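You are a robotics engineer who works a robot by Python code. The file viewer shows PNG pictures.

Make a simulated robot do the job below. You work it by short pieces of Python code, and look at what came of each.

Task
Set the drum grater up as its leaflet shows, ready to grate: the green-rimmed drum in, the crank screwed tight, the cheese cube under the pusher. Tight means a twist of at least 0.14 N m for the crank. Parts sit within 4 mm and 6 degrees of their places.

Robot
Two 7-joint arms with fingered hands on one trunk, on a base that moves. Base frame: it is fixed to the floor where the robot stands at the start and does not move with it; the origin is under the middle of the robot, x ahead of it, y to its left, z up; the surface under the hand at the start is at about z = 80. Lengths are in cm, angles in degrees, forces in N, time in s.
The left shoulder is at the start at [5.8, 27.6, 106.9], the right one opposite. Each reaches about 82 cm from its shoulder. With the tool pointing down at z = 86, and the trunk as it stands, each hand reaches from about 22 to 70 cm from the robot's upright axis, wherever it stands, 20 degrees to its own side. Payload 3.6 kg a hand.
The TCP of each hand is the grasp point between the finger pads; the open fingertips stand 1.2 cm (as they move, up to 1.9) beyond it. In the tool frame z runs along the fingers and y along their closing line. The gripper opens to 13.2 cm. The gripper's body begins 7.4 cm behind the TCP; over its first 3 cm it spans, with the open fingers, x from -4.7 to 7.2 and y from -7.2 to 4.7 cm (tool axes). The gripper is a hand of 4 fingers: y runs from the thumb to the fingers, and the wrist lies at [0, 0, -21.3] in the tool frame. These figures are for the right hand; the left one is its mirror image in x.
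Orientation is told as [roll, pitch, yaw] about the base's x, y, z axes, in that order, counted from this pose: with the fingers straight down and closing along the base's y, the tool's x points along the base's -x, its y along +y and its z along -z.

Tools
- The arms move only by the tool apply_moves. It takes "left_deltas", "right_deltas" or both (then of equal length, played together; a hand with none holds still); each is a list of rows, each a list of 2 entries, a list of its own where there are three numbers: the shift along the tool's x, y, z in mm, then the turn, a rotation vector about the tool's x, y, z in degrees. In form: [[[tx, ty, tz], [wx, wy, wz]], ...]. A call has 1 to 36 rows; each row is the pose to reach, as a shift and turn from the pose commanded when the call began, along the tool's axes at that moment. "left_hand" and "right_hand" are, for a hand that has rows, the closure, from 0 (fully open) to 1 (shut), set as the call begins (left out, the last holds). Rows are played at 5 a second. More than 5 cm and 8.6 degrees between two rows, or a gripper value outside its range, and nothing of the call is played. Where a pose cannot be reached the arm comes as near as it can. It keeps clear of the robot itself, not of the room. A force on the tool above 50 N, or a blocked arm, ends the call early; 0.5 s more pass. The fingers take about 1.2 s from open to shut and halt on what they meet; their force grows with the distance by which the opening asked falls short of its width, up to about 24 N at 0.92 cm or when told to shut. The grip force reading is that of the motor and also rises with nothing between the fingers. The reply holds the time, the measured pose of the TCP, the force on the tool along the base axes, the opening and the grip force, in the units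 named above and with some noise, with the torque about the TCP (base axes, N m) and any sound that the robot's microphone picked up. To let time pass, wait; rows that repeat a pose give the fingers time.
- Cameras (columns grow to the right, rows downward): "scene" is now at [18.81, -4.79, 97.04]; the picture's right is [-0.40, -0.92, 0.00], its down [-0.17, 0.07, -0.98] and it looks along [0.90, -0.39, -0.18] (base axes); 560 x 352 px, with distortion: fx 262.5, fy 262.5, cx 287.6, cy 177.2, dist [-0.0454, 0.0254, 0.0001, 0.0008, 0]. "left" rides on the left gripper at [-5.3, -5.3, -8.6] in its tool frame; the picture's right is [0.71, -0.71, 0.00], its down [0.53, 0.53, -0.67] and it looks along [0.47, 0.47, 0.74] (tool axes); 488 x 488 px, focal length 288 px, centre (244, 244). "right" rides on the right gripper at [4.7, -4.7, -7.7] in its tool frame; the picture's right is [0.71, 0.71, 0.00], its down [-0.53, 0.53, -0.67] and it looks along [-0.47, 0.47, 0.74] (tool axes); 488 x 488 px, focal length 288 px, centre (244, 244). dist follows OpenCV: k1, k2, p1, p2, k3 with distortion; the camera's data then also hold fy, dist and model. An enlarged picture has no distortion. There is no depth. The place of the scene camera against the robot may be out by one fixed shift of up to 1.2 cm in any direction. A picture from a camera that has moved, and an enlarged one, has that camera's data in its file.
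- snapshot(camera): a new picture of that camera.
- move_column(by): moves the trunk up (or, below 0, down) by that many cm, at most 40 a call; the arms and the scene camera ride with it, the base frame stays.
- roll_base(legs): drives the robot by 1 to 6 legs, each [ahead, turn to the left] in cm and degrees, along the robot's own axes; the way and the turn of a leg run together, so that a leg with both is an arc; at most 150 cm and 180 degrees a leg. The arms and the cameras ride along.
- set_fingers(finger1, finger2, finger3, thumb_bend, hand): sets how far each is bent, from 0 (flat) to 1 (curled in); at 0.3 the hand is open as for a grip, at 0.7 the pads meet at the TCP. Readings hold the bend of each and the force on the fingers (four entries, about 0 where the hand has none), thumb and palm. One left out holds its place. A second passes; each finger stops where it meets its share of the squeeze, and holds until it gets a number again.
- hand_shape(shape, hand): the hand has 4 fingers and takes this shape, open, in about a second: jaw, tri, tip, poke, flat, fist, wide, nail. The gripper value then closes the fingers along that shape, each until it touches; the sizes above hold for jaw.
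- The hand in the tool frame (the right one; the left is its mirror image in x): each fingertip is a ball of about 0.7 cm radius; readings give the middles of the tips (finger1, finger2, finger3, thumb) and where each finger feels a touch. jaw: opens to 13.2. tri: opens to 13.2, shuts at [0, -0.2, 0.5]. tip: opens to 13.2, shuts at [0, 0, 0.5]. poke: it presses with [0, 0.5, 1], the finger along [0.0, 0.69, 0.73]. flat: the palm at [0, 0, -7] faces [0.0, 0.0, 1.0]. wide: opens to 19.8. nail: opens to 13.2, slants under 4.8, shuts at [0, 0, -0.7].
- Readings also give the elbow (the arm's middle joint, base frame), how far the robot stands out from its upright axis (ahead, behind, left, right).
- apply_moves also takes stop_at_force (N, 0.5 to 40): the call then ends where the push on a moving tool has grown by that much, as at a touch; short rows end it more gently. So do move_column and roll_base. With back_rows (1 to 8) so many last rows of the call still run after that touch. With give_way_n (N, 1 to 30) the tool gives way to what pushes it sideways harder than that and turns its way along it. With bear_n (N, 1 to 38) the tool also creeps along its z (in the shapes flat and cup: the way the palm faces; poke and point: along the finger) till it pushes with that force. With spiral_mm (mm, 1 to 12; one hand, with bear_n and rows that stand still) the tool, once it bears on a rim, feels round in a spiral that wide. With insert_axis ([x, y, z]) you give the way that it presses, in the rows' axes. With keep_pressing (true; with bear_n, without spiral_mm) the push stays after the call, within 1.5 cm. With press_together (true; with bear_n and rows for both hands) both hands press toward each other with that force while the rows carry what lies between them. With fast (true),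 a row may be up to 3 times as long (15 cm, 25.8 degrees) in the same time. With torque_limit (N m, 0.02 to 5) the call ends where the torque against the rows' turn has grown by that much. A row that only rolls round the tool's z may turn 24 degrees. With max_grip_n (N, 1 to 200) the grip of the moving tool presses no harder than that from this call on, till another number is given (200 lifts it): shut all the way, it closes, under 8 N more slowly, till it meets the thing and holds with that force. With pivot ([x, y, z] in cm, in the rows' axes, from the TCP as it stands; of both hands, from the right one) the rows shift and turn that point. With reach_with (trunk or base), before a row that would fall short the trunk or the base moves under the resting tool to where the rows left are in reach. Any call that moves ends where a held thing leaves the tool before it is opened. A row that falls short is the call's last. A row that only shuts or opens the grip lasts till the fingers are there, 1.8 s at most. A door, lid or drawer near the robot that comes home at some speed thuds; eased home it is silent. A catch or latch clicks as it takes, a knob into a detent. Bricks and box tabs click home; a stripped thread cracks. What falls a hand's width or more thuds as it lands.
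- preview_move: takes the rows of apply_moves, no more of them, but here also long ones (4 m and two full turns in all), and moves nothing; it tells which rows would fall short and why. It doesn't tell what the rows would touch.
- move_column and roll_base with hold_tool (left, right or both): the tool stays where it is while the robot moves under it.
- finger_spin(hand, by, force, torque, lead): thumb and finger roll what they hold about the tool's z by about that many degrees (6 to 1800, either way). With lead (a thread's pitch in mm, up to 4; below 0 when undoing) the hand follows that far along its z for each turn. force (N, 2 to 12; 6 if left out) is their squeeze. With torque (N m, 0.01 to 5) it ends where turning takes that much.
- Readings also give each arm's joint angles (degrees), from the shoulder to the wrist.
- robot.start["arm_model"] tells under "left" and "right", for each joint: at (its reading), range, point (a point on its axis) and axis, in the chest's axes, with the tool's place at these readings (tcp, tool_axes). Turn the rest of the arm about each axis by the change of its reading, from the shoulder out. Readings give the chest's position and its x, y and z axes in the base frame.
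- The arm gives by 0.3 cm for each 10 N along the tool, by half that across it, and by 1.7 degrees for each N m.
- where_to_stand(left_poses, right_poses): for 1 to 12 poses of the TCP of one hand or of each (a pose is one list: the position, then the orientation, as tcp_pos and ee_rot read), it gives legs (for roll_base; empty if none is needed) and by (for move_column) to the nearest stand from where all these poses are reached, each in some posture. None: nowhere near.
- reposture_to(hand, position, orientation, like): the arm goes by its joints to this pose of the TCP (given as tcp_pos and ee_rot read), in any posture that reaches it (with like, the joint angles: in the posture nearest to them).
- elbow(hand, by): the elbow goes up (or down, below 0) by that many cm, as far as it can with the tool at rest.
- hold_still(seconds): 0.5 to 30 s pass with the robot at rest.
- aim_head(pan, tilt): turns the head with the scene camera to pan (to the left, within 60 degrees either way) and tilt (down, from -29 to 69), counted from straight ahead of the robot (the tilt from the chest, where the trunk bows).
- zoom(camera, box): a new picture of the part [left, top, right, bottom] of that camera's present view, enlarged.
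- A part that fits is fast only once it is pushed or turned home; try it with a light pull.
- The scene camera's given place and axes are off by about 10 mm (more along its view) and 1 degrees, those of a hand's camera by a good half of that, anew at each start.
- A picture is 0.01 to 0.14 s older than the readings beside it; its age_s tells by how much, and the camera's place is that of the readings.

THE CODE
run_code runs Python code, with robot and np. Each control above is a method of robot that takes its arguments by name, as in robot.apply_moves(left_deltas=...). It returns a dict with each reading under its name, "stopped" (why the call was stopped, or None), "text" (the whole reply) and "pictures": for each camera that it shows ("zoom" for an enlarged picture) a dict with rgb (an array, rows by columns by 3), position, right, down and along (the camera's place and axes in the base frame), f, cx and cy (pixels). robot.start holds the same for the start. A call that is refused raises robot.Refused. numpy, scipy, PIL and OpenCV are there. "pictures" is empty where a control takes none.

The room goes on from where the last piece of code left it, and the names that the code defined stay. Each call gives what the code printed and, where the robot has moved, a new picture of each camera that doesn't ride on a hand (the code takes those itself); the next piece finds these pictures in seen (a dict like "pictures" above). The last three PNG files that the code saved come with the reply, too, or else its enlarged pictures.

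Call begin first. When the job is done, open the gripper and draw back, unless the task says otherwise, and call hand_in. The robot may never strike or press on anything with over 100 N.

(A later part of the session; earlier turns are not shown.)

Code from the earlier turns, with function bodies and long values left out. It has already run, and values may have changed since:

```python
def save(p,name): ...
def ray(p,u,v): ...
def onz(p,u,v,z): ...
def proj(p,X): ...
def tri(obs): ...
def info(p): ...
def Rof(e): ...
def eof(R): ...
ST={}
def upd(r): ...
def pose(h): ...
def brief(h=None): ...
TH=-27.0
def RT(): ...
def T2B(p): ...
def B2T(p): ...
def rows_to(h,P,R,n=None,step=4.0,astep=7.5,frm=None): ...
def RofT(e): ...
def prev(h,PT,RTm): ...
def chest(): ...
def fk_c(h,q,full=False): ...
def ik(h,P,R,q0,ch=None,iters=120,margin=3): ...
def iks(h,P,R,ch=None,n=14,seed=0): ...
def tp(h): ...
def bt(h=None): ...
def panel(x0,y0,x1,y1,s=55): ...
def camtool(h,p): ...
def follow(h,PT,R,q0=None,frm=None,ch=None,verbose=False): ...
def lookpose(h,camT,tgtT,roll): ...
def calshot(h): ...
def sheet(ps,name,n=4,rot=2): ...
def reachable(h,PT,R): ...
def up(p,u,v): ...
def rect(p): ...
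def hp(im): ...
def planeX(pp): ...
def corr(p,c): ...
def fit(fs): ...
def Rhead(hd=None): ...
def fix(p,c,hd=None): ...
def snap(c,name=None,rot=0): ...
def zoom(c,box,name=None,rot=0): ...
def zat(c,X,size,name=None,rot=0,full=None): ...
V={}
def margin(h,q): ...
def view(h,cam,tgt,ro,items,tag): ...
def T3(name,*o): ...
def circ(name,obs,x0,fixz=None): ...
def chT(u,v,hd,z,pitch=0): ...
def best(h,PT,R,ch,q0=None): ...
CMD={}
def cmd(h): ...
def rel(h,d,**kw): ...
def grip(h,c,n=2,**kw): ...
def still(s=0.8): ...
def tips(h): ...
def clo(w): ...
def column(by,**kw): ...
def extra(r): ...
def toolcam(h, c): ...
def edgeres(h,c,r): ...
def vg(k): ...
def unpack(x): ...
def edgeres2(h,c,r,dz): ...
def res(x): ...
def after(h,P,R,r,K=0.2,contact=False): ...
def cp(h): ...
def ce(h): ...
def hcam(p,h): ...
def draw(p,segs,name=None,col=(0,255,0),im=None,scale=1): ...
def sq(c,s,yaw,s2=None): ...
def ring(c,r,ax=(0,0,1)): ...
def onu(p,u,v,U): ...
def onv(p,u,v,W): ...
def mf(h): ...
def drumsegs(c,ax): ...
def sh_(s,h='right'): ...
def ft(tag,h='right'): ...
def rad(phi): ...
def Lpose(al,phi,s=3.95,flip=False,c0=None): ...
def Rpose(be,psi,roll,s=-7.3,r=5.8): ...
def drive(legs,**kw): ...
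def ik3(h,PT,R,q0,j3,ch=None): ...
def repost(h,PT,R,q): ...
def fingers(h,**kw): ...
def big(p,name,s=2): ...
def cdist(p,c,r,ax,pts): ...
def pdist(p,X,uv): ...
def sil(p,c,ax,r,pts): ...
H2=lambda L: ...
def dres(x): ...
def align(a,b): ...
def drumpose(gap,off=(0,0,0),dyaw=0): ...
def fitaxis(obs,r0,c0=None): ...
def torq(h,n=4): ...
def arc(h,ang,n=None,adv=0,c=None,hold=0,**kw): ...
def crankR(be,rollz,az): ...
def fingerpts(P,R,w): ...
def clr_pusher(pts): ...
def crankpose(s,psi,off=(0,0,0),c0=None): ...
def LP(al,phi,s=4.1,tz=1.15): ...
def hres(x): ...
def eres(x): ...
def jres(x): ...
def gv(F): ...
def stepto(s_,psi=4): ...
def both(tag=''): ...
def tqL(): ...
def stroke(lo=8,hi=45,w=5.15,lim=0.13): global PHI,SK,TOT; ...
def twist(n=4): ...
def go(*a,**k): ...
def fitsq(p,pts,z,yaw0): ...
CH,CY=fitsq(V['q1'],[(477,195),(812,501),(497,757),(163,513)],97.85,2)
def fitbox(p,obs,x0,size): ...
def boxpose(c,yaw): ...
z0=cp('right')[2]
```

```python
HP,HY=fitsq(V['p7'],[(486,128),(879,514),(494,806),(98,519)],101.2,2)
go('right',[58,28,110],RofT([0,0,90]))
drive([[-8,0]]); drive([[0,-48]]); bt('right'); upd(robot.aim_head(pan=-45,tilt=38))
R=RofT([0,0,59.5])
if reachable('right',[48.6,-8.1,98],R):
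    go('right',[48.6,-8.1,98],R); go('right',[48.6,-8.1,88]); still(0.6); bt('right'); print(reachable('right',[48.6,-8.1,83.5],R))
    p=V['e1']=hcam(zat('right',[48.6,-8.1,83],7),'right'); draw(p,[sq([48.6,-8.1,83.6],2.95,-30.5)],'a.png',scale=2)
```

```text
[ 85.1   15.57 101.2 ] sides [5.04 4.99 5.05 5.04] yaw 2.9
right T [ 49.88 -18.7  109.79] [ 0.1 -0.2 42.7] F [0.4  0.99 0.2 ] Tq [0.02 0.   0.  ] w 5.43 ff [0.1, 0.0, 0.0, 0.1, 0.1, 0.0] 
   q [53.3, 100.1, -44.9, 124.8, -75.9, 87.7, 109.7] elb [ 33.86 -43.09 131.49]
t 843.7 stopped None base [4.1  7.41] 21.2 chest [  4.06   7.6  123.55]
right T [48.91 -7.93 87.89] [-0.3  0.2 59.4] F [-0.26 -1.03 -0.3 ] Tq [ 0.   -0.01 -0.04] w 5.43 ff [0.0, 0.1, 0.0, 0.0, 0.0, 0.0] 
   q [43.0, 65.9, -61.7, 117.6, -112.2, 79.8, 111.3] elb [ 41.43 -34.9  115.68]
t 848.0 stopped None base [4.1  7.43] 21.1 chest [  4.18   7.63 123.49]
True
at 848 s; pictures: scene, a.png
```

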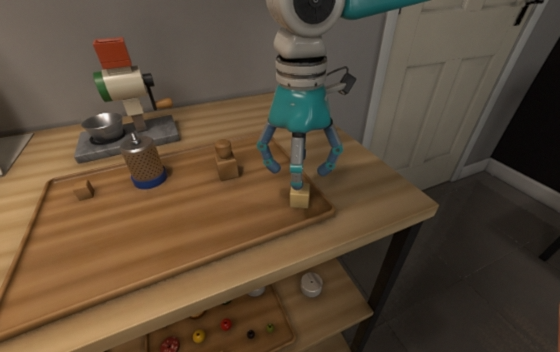

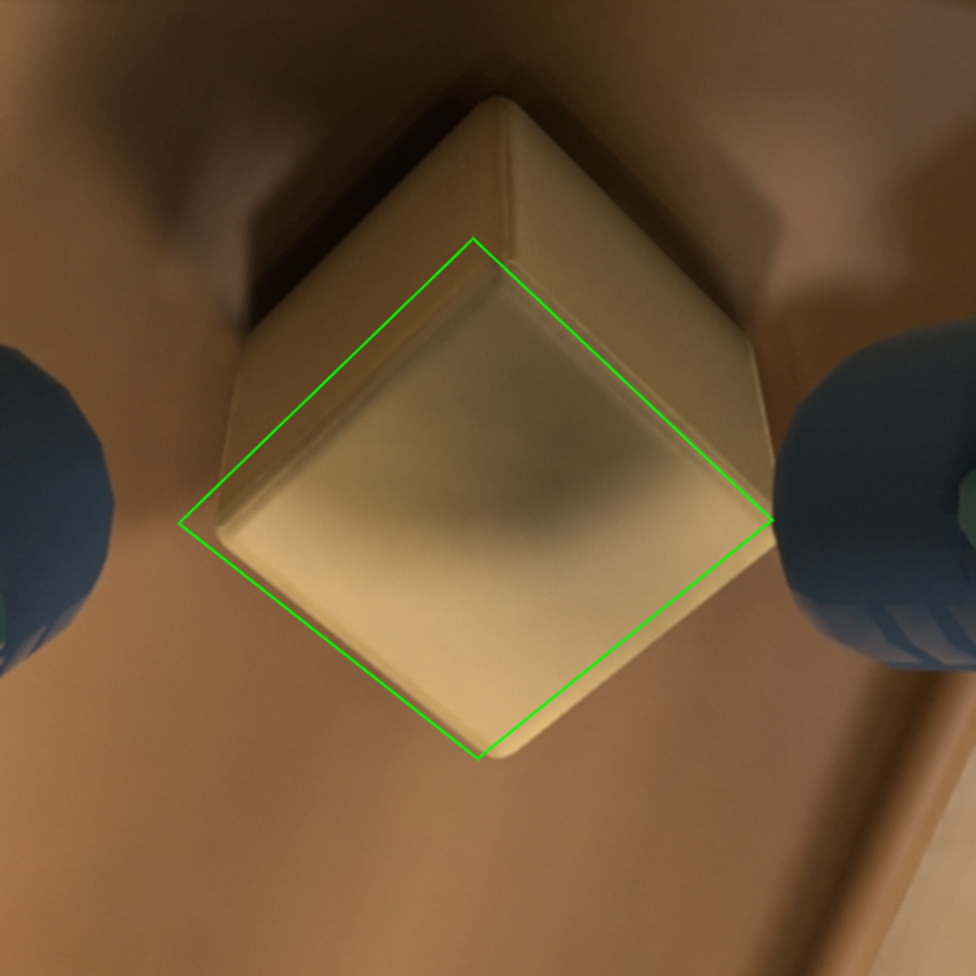

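```python
ec,ey_=fitsq(V['e1'],[(503,256),(795,530),(498,769),(207,532)],83.6,-30)
go('right',[ec[0],ec[1],86],RofT([0,0,ey_+90])); go('right',[ec[0],ec[1],83.55],step=0.8,stop_at_force=3); bt('right')
grip('right',1.0,n=8,max_grip_n=6); bt('right'); print(ST['right_fingertips']); EZ=cp('right')[2]-80.75
assert ST['right_grip_width']>2.2
rel('right',[0,0,3],step=1); rel('right',[0,0,10],step=3); still(0.6); bt('right'); print(mf('right'))
V['e2']=hcam(zat('right',cp('right')-[0,0,1],7),'right'); draw(V['e2'],[sq(cp('right')+[0,0,2.9-EZ],2.95,ey_),sq(cp('right')+[0,0,-EZ],2.95,ey_)],'a.png',scale=2); big(zat('scene',cp('right')-[0,0,1],7),'b.png')
```

```text
[48.4  -8.05 83.6 ] sides [2.92 2.91 2.97 2.95] yaw -30.8
right T [48.54 -7.99 83.52] [-0.1  0.1 59.1] F [0.17 0.54 0.8 ] Tq [0.01 0.   0.04] w 5.43 ff [0.0, 0.0, 0.0, 0.0, 0.0, 0.0] 
   q [40.5, 63.1, -65.4, 113.6, -117.0, 75.3, 111.2] elb [ 41.25 -34.55 113.43]
t 850.1 stopped None base [4.1  7.43] 21.1 chest [  4.19   7.63 123.53]
right T [48.52 -7.96 83.53] [-0.1  0.1 59.1] F [0.13 0.63 0.4 ] Tq [-0.    0.01 -0.01] w 2.48 ff [5.7, 5.9, 5.3, 0.0, 6.2, 0.0] 
   q [40.5, 63.1, -65.4, 113.6, -116.9, 75.3, 111.2] elb [ 41.25 -34.55 113.43]
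t 852.7 stopped None base [4.1  7.43] 21.1 chest [  4.18   7.63 123.53]
[[1.88, -0.04, 0.43], [0.0, 2.01, 0.5], [-1.99, 0.02, 0.48], [0.0, -1.91, 0.53]]
right T [48.61 -8.03 96.53] [-0.1  0.1 59.1] F [-0.63  0.13  0.2 ] Tq [0.02 0.01 0.  ] w 2.48 ff [5.7, 5.8, 5.3, 0.1, 6.1, 0.1] 
   q [49.8, 72.1, -55.8, 124.7, -100.8, 86.5, 113.7] elb [ 42.2  -35.9  120.28]
t 855.8 stopped None base [4.1  7.43] 21.2 chest [  4.19   7.63 123.53]
[ 0.12  0.06 -0.41]
at 856 s; pictures: scene, a.png, b.png
```

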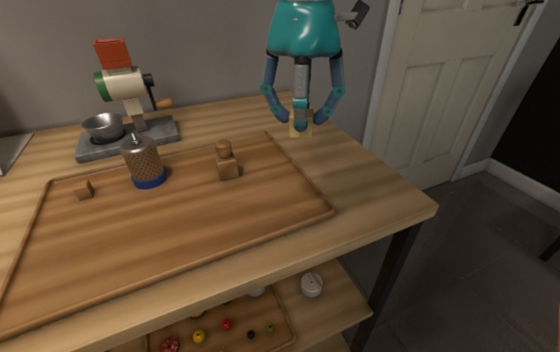

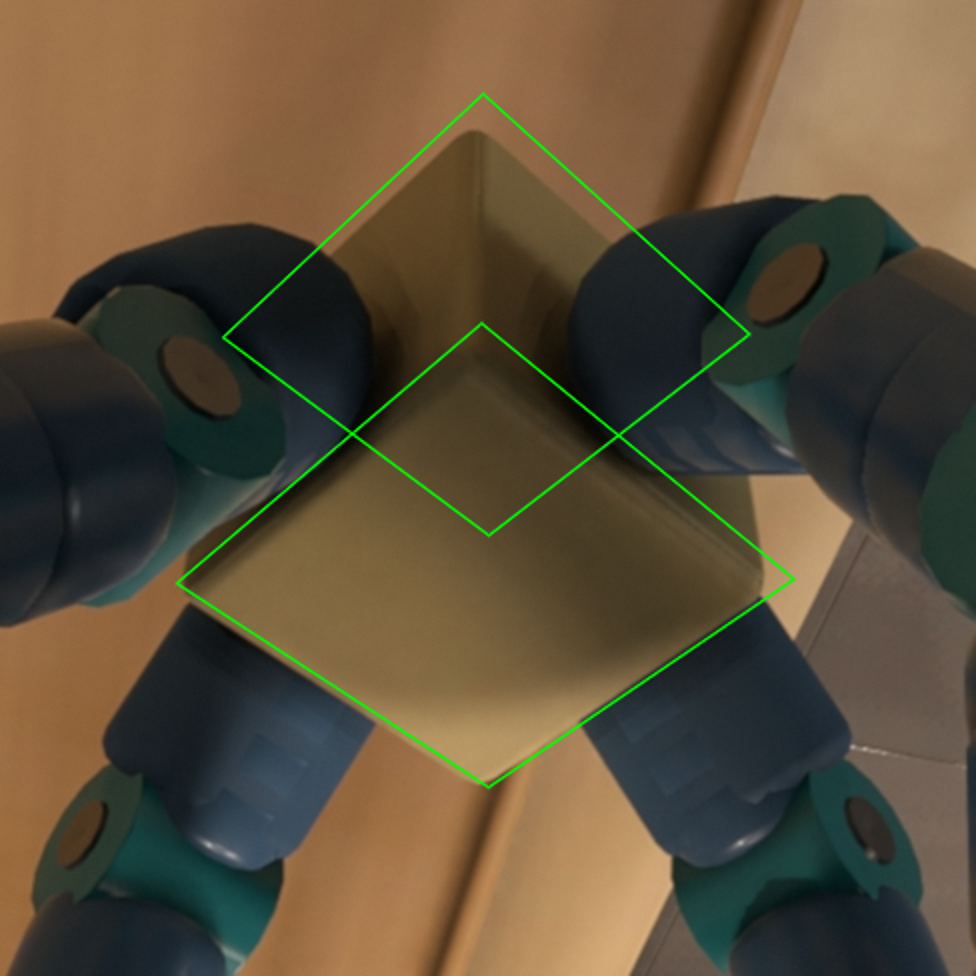

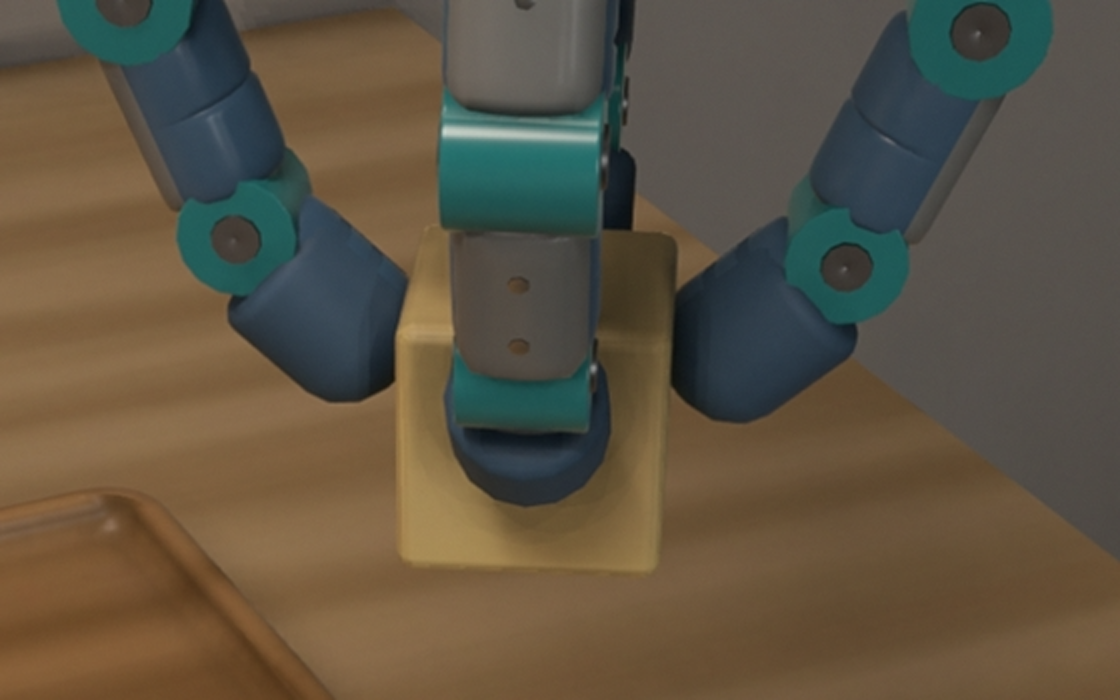

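```python
go('right',[50,-14,110],RofT([0,0,45])); drive([[0,48]]); bt('right')
b=ST['robot x, y, heading']; bu=B2T([b[0],b[1],0]); hd=np.radians(b[2]-TH); ext=bu[0]+24.5*np.cos(hd)+21*np.sin(hd); print('corner u',ext)
fw=min(6,(36.6-ext)/np.cos(hd))
if fw>1.5: drive([[float(fw),0]]); bt('right')
upd(robot.aim_head(pan=-60,tilt=18))
R=RofT([0,0,HY+90])
if reachable('right',HP+[0,0,9],R):
    go('right',HP+[0,0,9],R); go('right',HP+[0,0,4.2],step=2,stop_at_force=3); still(0.6); bt('right')
    V['e3']=hcam(zat('right',HP+[0,0,1.2],9),'right'); draw(V['e3'],[sq(HP,5.03,HY),sq(cp('right')-[0,0,EZ],2.95,HY)],'a.png',scale=2); V['e3s']=zat('scene',HP+[0,0,1],8); big(V['e3s'],'b.png')
```

```text
right T [ 54.13  25.97 110.18] [ 0.2 -0.2 92.7] F [ 0.59 -0.49 -0.2 ] Tq [-0.    0.01  0.  ] w 2.49 ff [4.0, 3.7, 4.3, 0.0, 4.0, 0.0] 
   q [58.7, 90.1, -45.3, 124.3, -78.1, 93.4, 115.9] elb [ 65.11  -0.29 129.21]
t 860.2 stopped None base [6.76 6.76] 68.9 chest [  6.98   6.83 123.47]
corner u 35.16738345591973
right T [ 55.24  29.59 110.04] [ 0.1 -0.2 92.6] F [-0.27 -0.14  0.  ] Tq [-0.03  0.01  0.  ] w 2.54 ff [3.9, 4.3, 4.4, 0.0, 4.2, 0.0] 
   q [58.7, 90.1, -45.3, 124.3, -78.0, 93.4, 115.9] elb [ 66.5    2.69 129.18]
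t 861.6 stopped None base [ 8.15 10.59] 68.5 chest [  8.05  10.6  123.3 ]
right T [ 85.1   15.5  105.32] [-0.1  0.2 92.6] F [ 0.04  0.58 -0.6 ] Tq [ 0.01 -0.02 -0.01] w 2.5 ff [4.0, 3.7, 4.3, 0.0, 3.9, 0.0] 
   q [37.0, 105.4, -52.9, 75.2, -70.3, 78.5, 47.9] elb [ 64.88  -4.64 131.51]
t 868.1 stopped None base [ 8.15 10.59] 68.5 chest [  8.24  10.71 123.3 ]
at 868 s; pictures: scene, a.png, b.png
```

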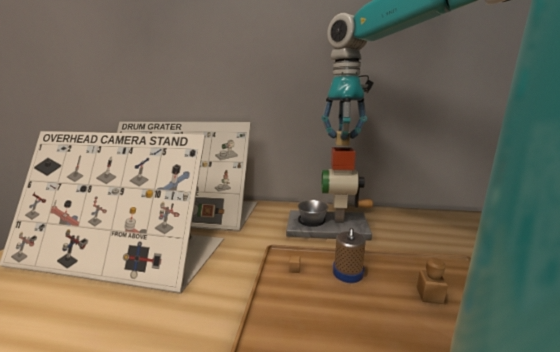

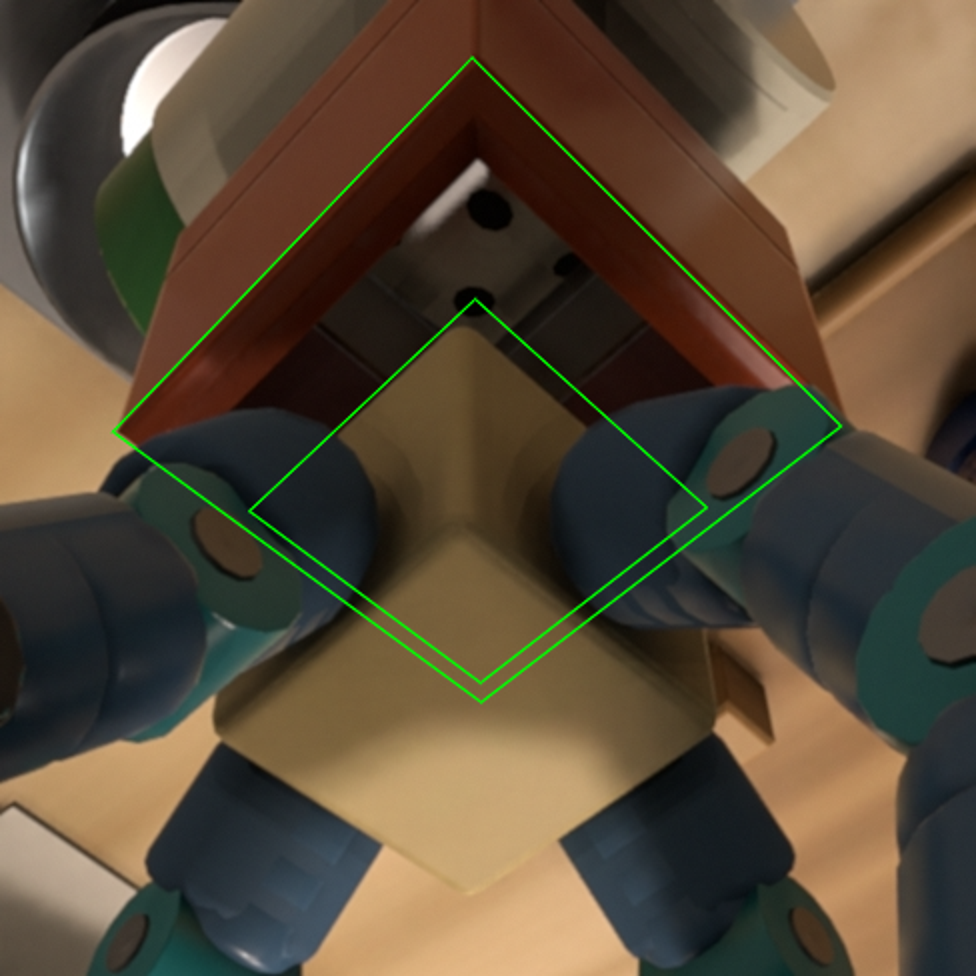

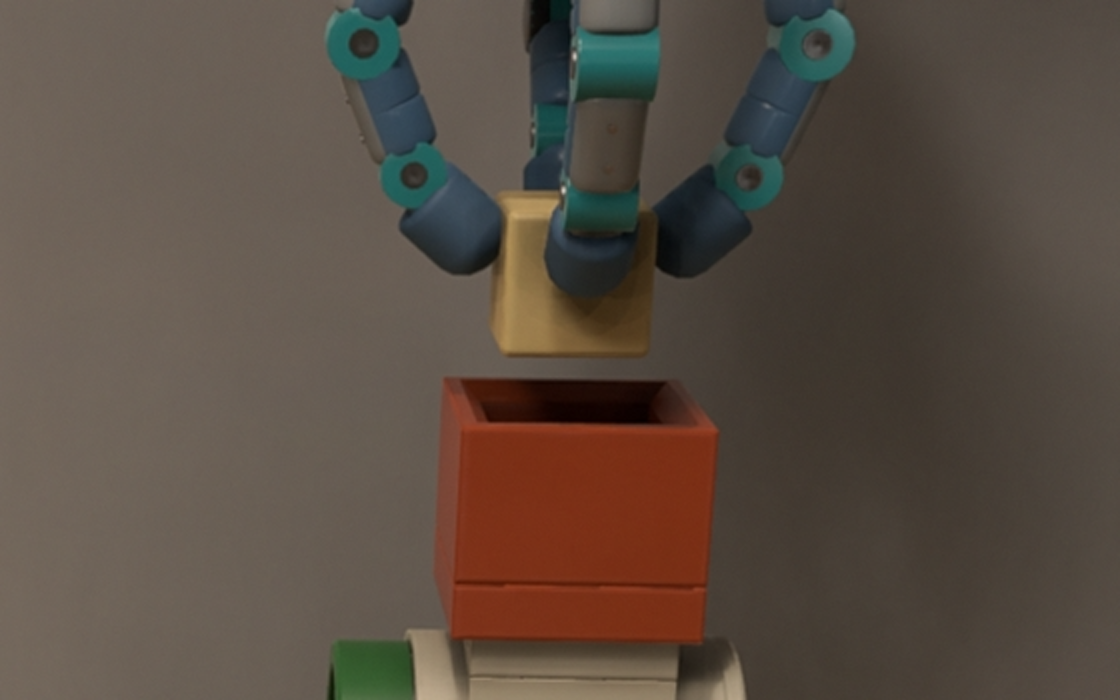

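```python
go('right',HP+[0.02,-0.2,3.0],step=0.6); go('right',HP+[0.02,-0.2,1.25],step=0.3,stop_at_force=1.5); still(0.6); bt('right'); print(mf('right'))
V['e4']=hcam(zat('right',HP+[0,0,0],8),'right'); big(V['e4'],'a.png'); V['e4s']=zat('scene',HP+[0,0,0],8); big(V['e4s'],'b.png')
```

```text
right T [ 85.18  15.31 102.37] [-0.1  0.2 92.6] F [ 0.54 -0.85  0.8 ] Tq [0.   0.01 0.02] w 2.57 ff [3.9, 4.1, 4.5, 0.0, 4.1, 0.0] 
   q [34.6, 104.0, -54.3, 75.4, -70.2, 74.4, 47.7] elb [ 65.2   -4.32 130.82]
t 871.1 stopped None base [ 8.15 10.59] 68.5 chest [  8.23  10.72 123.3 ]
[ 0.03 -0.37  0.64]
at 871 s; pictures: scene, a.png, b.png
```

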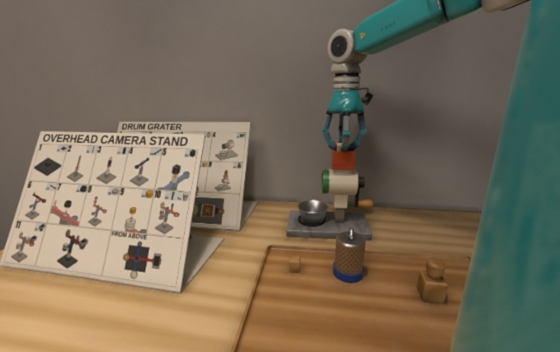

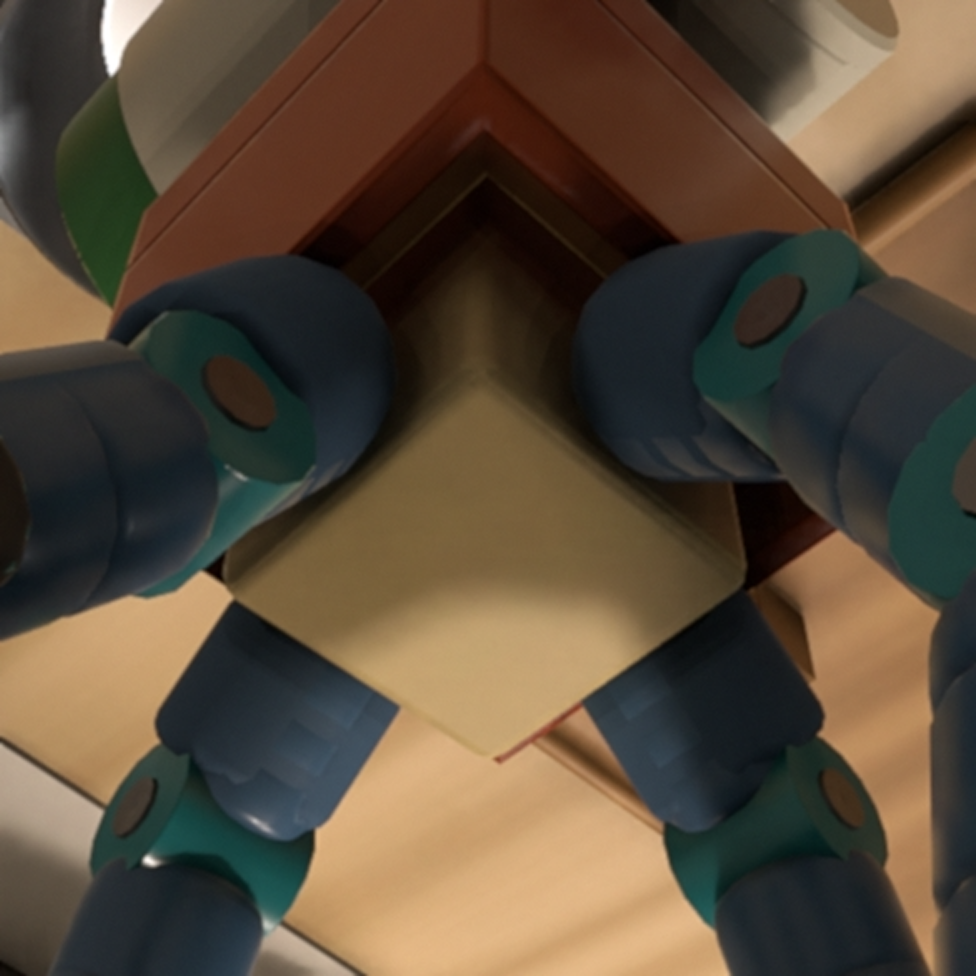

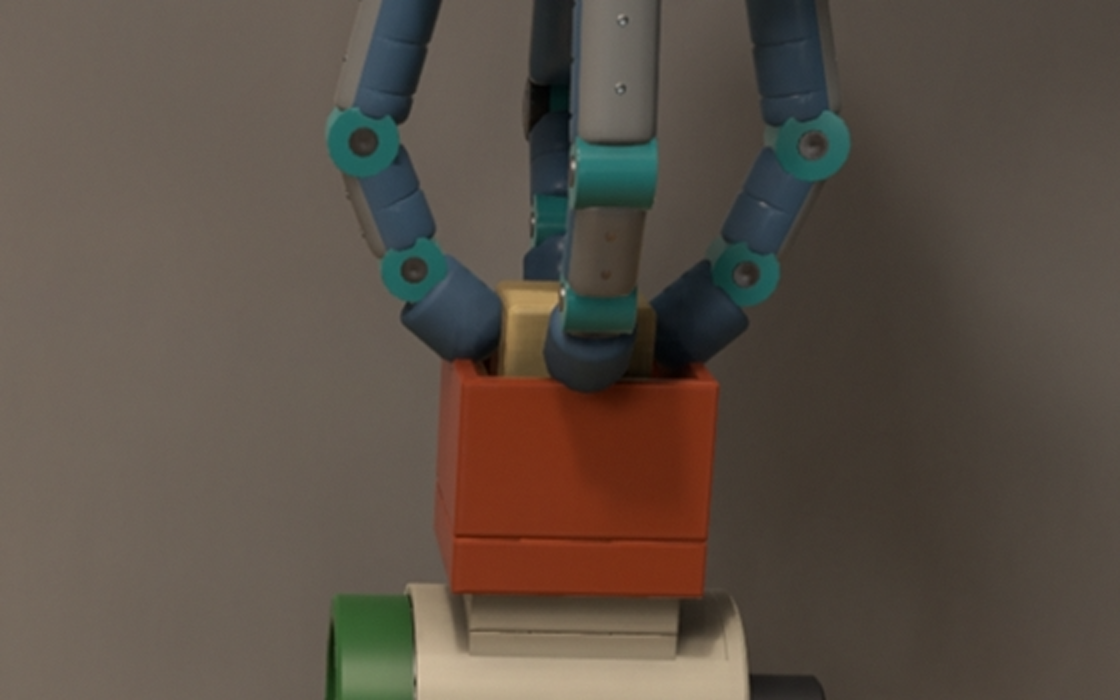

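```python
p=V['e4']; zt=cp('right')[2]+2.9-EZ
c1,_=fitsq(p,[(480,366),(755,580),(490,764),(215,585)],zt,2)
for z in (101.1,101.2,101.3):
    a_,b_=onz(p,485/2,62/2,z),onz(p,498/2,765/2,z); print(z,(a_+b_)/2,np.linalg.norm(a_-b_)/2**.5)
print(tips('right').mean(0))
```

```text
[ 85.13  15.48 102.54] sides [2.85 2.85 2.9  2.91] yaw 2.9
101.1 [ 85.03  15.5  101.1 ] 5.086627794293753
101.2 [ 85.09  15.44 101.2 ] 5.03908334504772
101.3 [ 85.15  15.39 101.3 ] 4.991538895801699
[ 85.16  15.32 101.89]
at 871 s; pictures: none, as the robot has not moved
```

```python
rel('right',[0.02,-0.04,0.08],contact=True,hold=1)
grip('right',clo(3.4),n=5); still(1.0); print(ST['right_finger forces'])
rel('right',[0,0,3],step=1); grip('right',0.0,n=3)
P,R=lookpose('right',HP+[-0.3,-0.3,19],HP+[0.01,0,0],0)
best_=[]
for ro in range(-180,180,20):
    P,R=lookpose('right',HP+[-0.6,0,19],HP,ro); q,w,pts=follow('right',P,R)
    if w<0.1: best_.append((margin('right',q),ro)); print(ro,P,eof(RT().T@R),q)
```

```text
[0.0, 2.4, 0.0, 0.0, 0.1, 0.1]
-180 [ 84.95  15.72 107.66] [-34.4   29.21 126.04] [  29.42  119.9   -55.52  115.75 -123.68   58.12   59.67]
-160 [ 85.    15.69 107.66] [-34.71  28.64 105.9 ] [  35.31  109.41  -52.49  109.39 -120.36   80.87   68.37]
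-140 [ 85.04  15.65 107.66] [-34.79  28.02  85.88] [  42.53   99.53  -53.2    98.73 -118.07   98.24   77.2 ]
-120 [ 85.06  15.6  107.66] [-34.61  27.41  65.97] [  49.07   91.35  -55.35   84.7  -115.47  109.99   85.93]
-100 [ 85.06  15.54 107.66] [-34.22  26.89  46.15] [  66.52   86.4   -77.02   68.   -104.13  112.     95.92]
-80 [ 85.04  15.49 107.66] [-33.65  26.52  26.42] [ 77.62  78.89 -97.68  46.91 -88.24 112.   101.62]
60 [ 84.74  15.54 107.65] [ -30.84   28.83 -112.26] [  52.2   106.25  -90.06   54.94  -10.8    80.25 -154.74]
80 [ 84.74  15.59 107.65] [ -31.23   29.36 -132.43] [  64.02  116.91 -102.17   74.28   -9.5    58.27 -140.47]
100 [ 84.76  15.65 107.65] [ -31.8    29.74 -152.71] [  73.49  125.24 -107.37   90.26  -21.24   37.6  -116.78]
120 [ 84.79  15.69 107.65] [ -32.49   29.93 -173.04] [  65.79  129.09 -100.07  103.51  -46.26   19.12  -76.01]
140 [ 84.84  15.72 107.65] [-33.22  29.89 166.61] [  31.19  130.37  -72.51  112.66 -117.53   11.64   20.48]
160 [ 84.9   15.73 107.66] [-33.88  29.64 146.29] [  28.04  127.54  -63.16  116.94 -128.35   33.82   49.07]
at 878 s; pictures: scene
```

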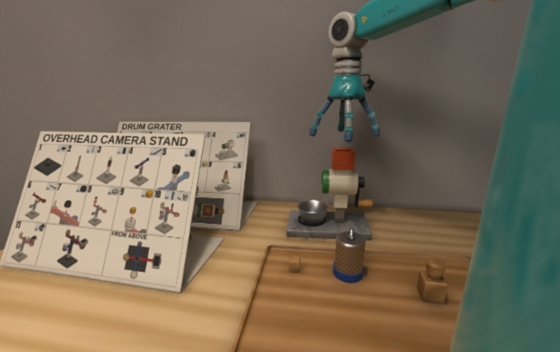

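```python
rel('right',[0,0,6])
P,R=lookpose('right',HP+[-0.1,0,22],HP,-160)
if reachable('right',P,R):
    go('right',P,R); still(0.6); bt('right')
    V['e5']=hcam(zat('right',HP-[0,0,2],7),'right'); big(V['e5'],'a.png'); V['e5s']=zat('scene',HP+[0,0,-8],22); big(V['e5s'],'b.png')
```

```text
right T [ 85.18  15.91 110.71] [-32.8  28.2 107.2] F [ 0.14 -0.49 -0.6 ] Tq [ 0.   -0.01 -0.02] w 13.12 ff [0.1, 0.0, 0.0, 0.1, 0.1, 0.1] 
   q [35.7, 111.6, -48.3, 107.6, -115.2, 82.3, 62.6] elb [ 63.54  -6.21 134.22]
t 881.4 stopped None base [ 8.15 10.59] 68.5 chest [  8.24  10.71 123.3 ]
at 881 s; pictures: scene, a.png, b.png
```

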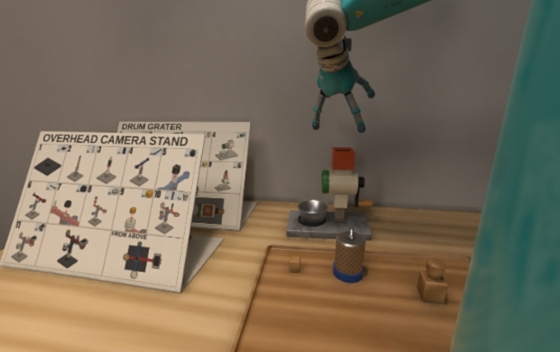

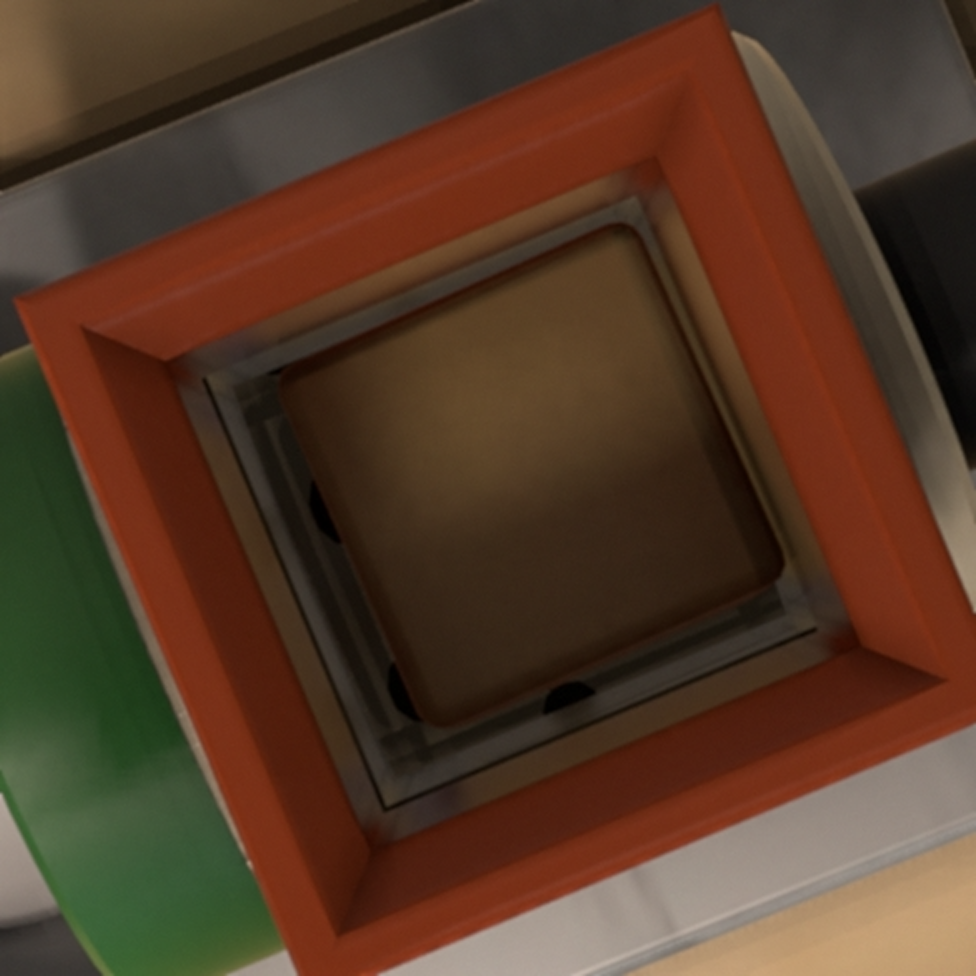

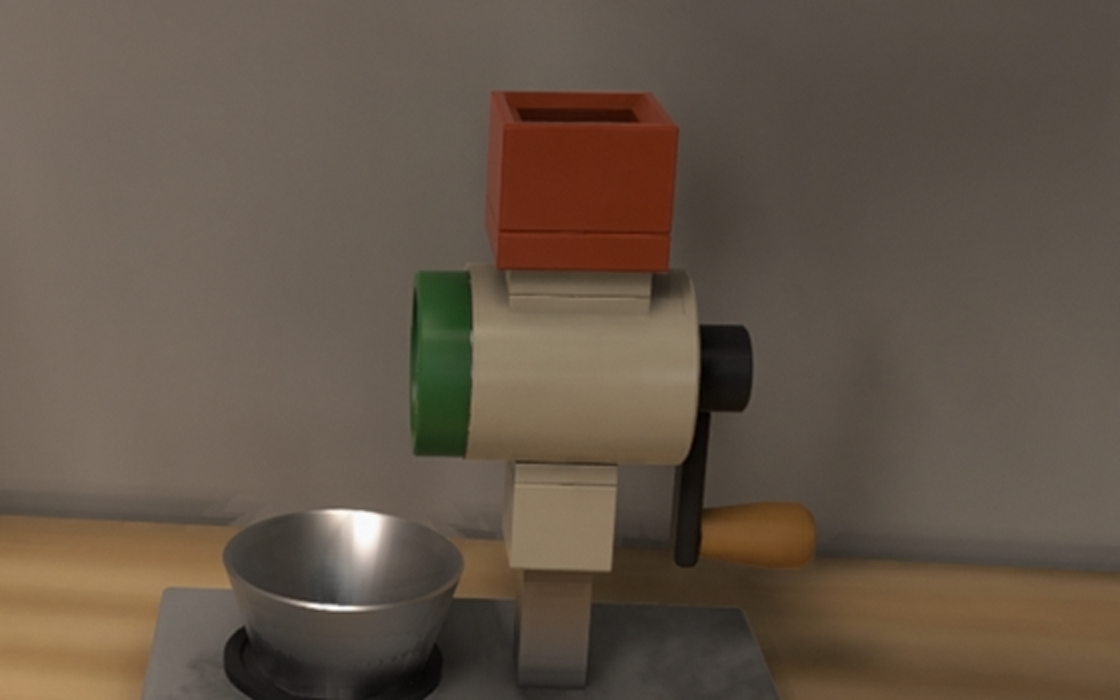

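```python
print(bt('right'))
for z in (110,100,92,87):
    for yaw in (87.5,-2.5,42.5):
        print(z,yaw,reachable('right',[60.8,0.75,z],RofT([0,0,yaw])))
```

```text
right T [ 85.18  15.91 110.71] [-32.8  28.2 107.2] F [ 0.14 -0.49 -0.6 ] Tq [ 0.   -0.01 -0.02] w 13.12 ff [0.1, 0.0, 0.0, 0.1, 0.1, 0.1] 
   q [35.7, 111.6, -48.3, 107.6, -115.2, 82.3, 62.6] elb [ 63.54  -6.21 134.22]
t 881.4 stopped None base [ 8.15 10.59] 68.5 chest [  8.24  10.71 123.3 ]
None
  preview: right hand would fall short: row 7, 8 (row 7: joint 2 at its end (1 is at the shoulder); short by 2.5 cm and 4.0 degrees; another posture of the arm reaches the last pose; with reach_with the robot looks for a place from which the rows are in reach)
110 87.5 False
  preview: right hand would fall short: row 15, 16, 17 (row 15: joint 2 at its end (1 is at the shoulder); short by 0.7 cm and 3.0 degrees; another posture of the arm reaches the last pose; with reach_with the robot looks for a place from which the rows are in reach)
110 -2.5 False
  preview: right hand would fall short: row 11, 12 (row 11: joint 2 at its end (1 is at the shoulder); short by 2.5 cm and 7.0 degrees; another posture of the arm reaches the last pose; with reach_with the robot looks for a place from which the rows are in reach)
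110 42.5 False
100 87.5 True
100 -2.5 True
100 42.5 True
92 87.5 True
92 -2.5 True
92 42.5 True
87 87.5 True
  preview: right hand would fall short: row 17 (row 17: joint 3, 7 at its end (1 is at the shoulder); short by 2.4 cm and 7.0 degrees; another posture of the arm reaches the last pose; with reach_with the robot looks for a place from which the rows are in reach)
87 -2.5 False
87 42.5 True
at 881 s; pictures: scene
```

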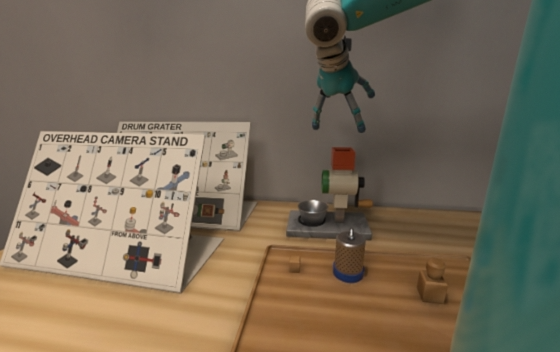

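```python
R0=RofT([0,0,87.5])
for P in ([80,8,112],[72,2,107],[62,0.75,100]):
    print(P,reachable('right',P,R0))
    go('right',P,R0)
bt('right')
p=snap('right'); V['p0']=p; big(p,'p0.png')
```

```text
[80, 8, 112] True
[72, 2, 107] True
[62, 0.75, 100] True
right T [ 63.89  10.13 100.17] [-0.3  0.6 26.9] F [-0.04 -0.36 -0.4 ] Tq [-0.01  0.    0.03] w 13.12 ff [0.0, 0.0, 0.1, 0.0, 0.0, 0.0] 
   q [26.0, 131.5, -63.3, 132.6, -74.2, 44.0, 142.8] elb [ 57.8   -9.21 141.92]
t 886.2 stopped None base [ 8.15 10.59] 68.5 chest [  8.15  10.62 123.38]
at 886 s; pictures: scene, p0.png
```

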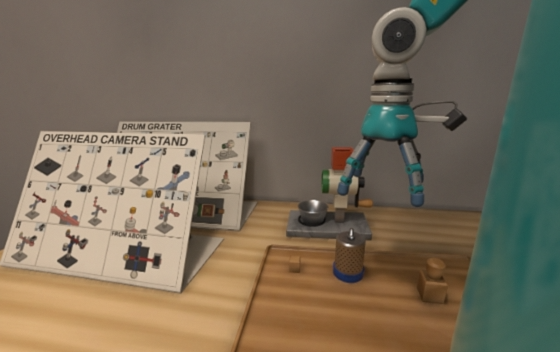

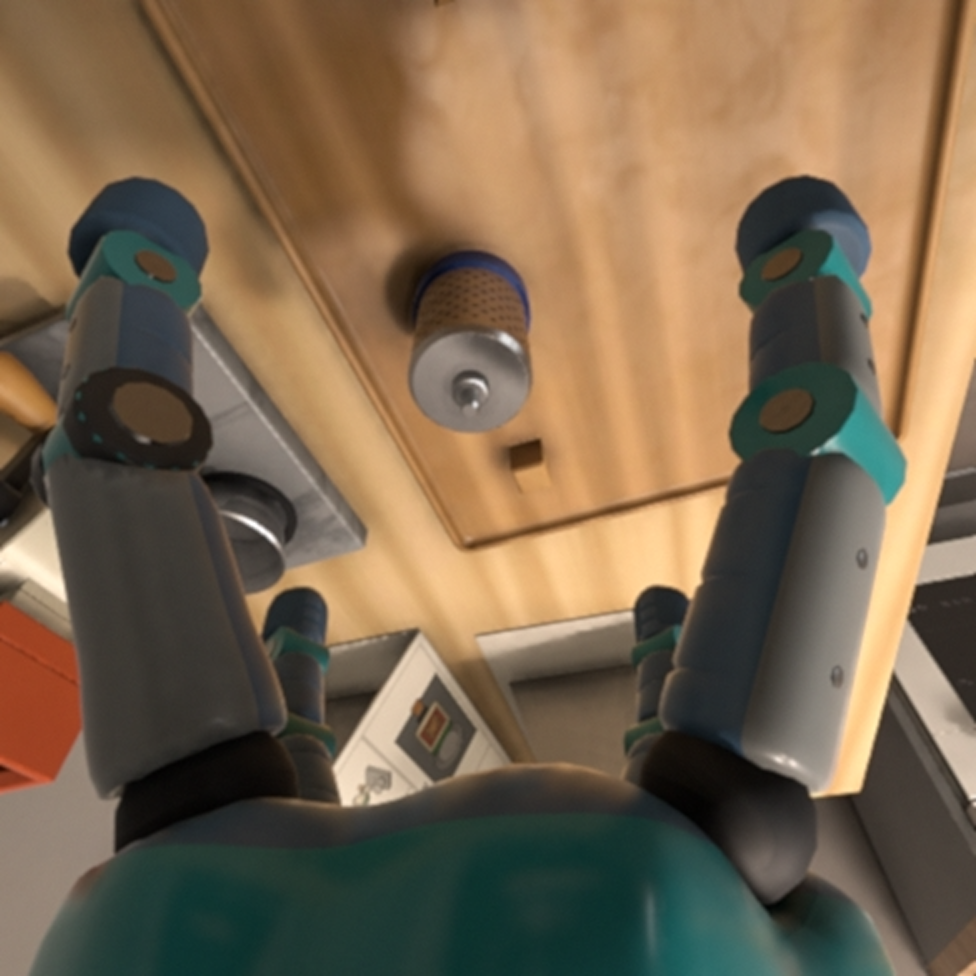

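```python
R0=np.diag([-1.,1.,-1.]); CMD.clear()
bt('right')
full=snap('scene')
z1=zat('scene',[85,14,93],30,'c1.png',full=full)
z2=zat('scene',[64,8,85],30,'c2.png',full=full)
```

```text
right T [ 63.89  10.13 100.17] [-0.3  0.6 26.9] F [-0.04 -0.36 -0.4 ] Tq [-0.01  0.    0.03] w 13.12 ff [0.0, 0.0, 0.1, 0.0, 0.0, 0.0] 
   q [26.0, 131.5, -63.3, 132.6, -74.2, 44.0, 142.8] elb [ 57.8   -9.21 141.92]
t 886.2 stopped None base [ 8.15 10.59] 68.5 chest [  8.15  10.62 123.38]
at 886 s; pictures: c1.png, c2.png
```

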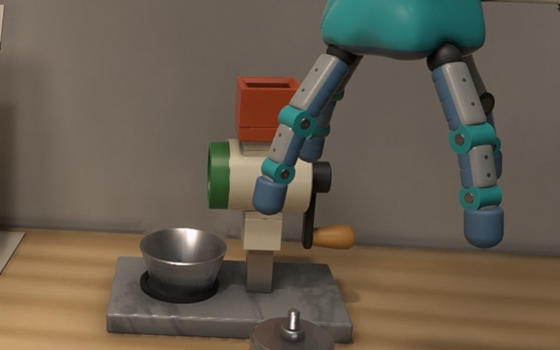

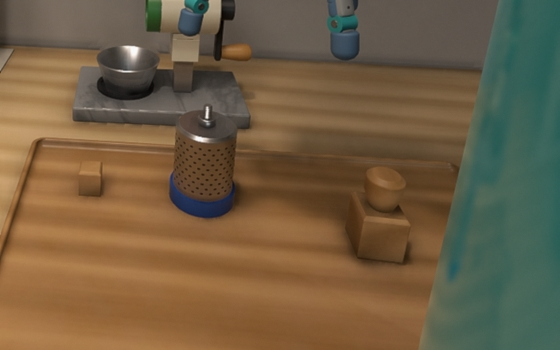

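```python
RP=RofT([0,0,87.5])
print(eof(RT().T@RP))
P=[61.5,0.75,99]
ok=reachable('right',P,RP); print(ok)
if ok:
    go('right',P,RP)
bt('right')
p=snap('right'); V['p0']=p; big(p,'p0.png')
```

```text
[ 0.   0.  87.5]
True
right T [61.4   0.66 98.82] [-0.1 -0.4 87.5] F [-0.58 -0.18  0.  ] Tq [ 0.01 -0.   -0.01] w 13.12 ff [0.0, 0.0, 0.0, 0.0, 0.1, 0.0] 
   q [29.9, 143.0, -87.7, 139.8, -78.3, 29.5, 69.2] elb [ 52.44 -11.98 144.62]
t 888.5 stopped None base [ 8.15 10.59] 68.5 chest [  8.14  10.65 123.21]
at 888 s; pictures: scene, p0.png
```

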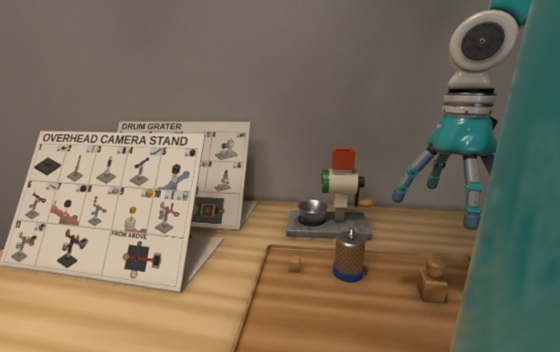

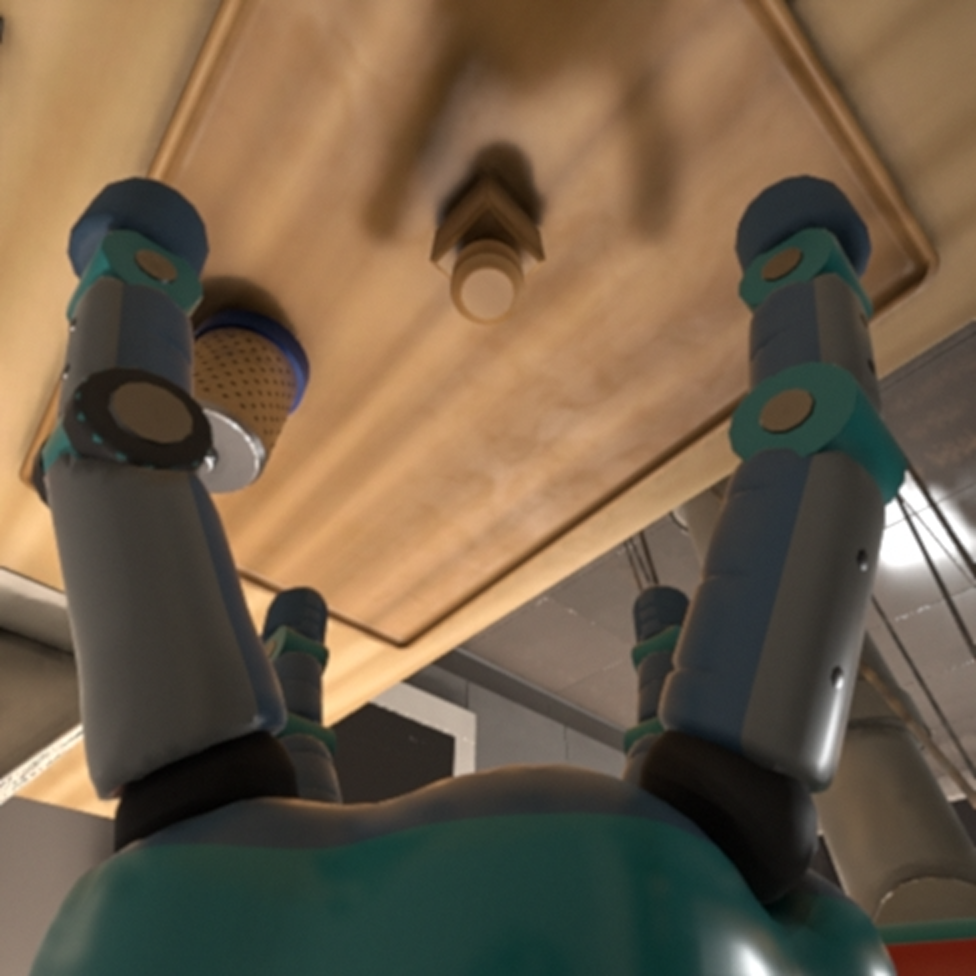

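```python
go('right',[60.8,0.75,93],RP); still(0.6); bt('right')
p=zat('right',[60.8,0.75,85],9); p=hcam(p,'right'); V['p1']=p
draw(p,[sq([60.8,0.75,84.8],3.3,-2.5),sq([60.8,0.75,80.75],3.3,-2.5),ring([60.8,0.75,87.2],1.55)],'p1.png',scale=2)
z=zat('scene',[60.8,0.75,85],14); V['p1s']=z
draw(z,[sq([60.8,0.75,84.8],3.3,-2.5),sq([60.8,0.75,80.75],3.3,-2.5),ring([60.8,0.75,87.2],1.55)],'p1s.png',scale=2)
big(p,'p1raw.png')
```

```text
right T [60.79  0.81 92.74] [-0.1 -0.4 87.6] F [0.36 0.18 0.4 ] Tq [-0.01  0.02  0.03] w 13.12 ff [0.0, 0.0, 0.0, 0.0, 0.0, 0.1] 
   q [23.7, 130.6, -89.2, 137.8, -103.8, 22.9, 93.7] elb [ 58.11 -10.02 141.04]
t 890.2 stopped None base [ 8.15 10.59] 68.5 chest [  8.13  10.66 123.21]
at 890 s; pictures: scene, p1.png, p1s.png, p1raw.png
```

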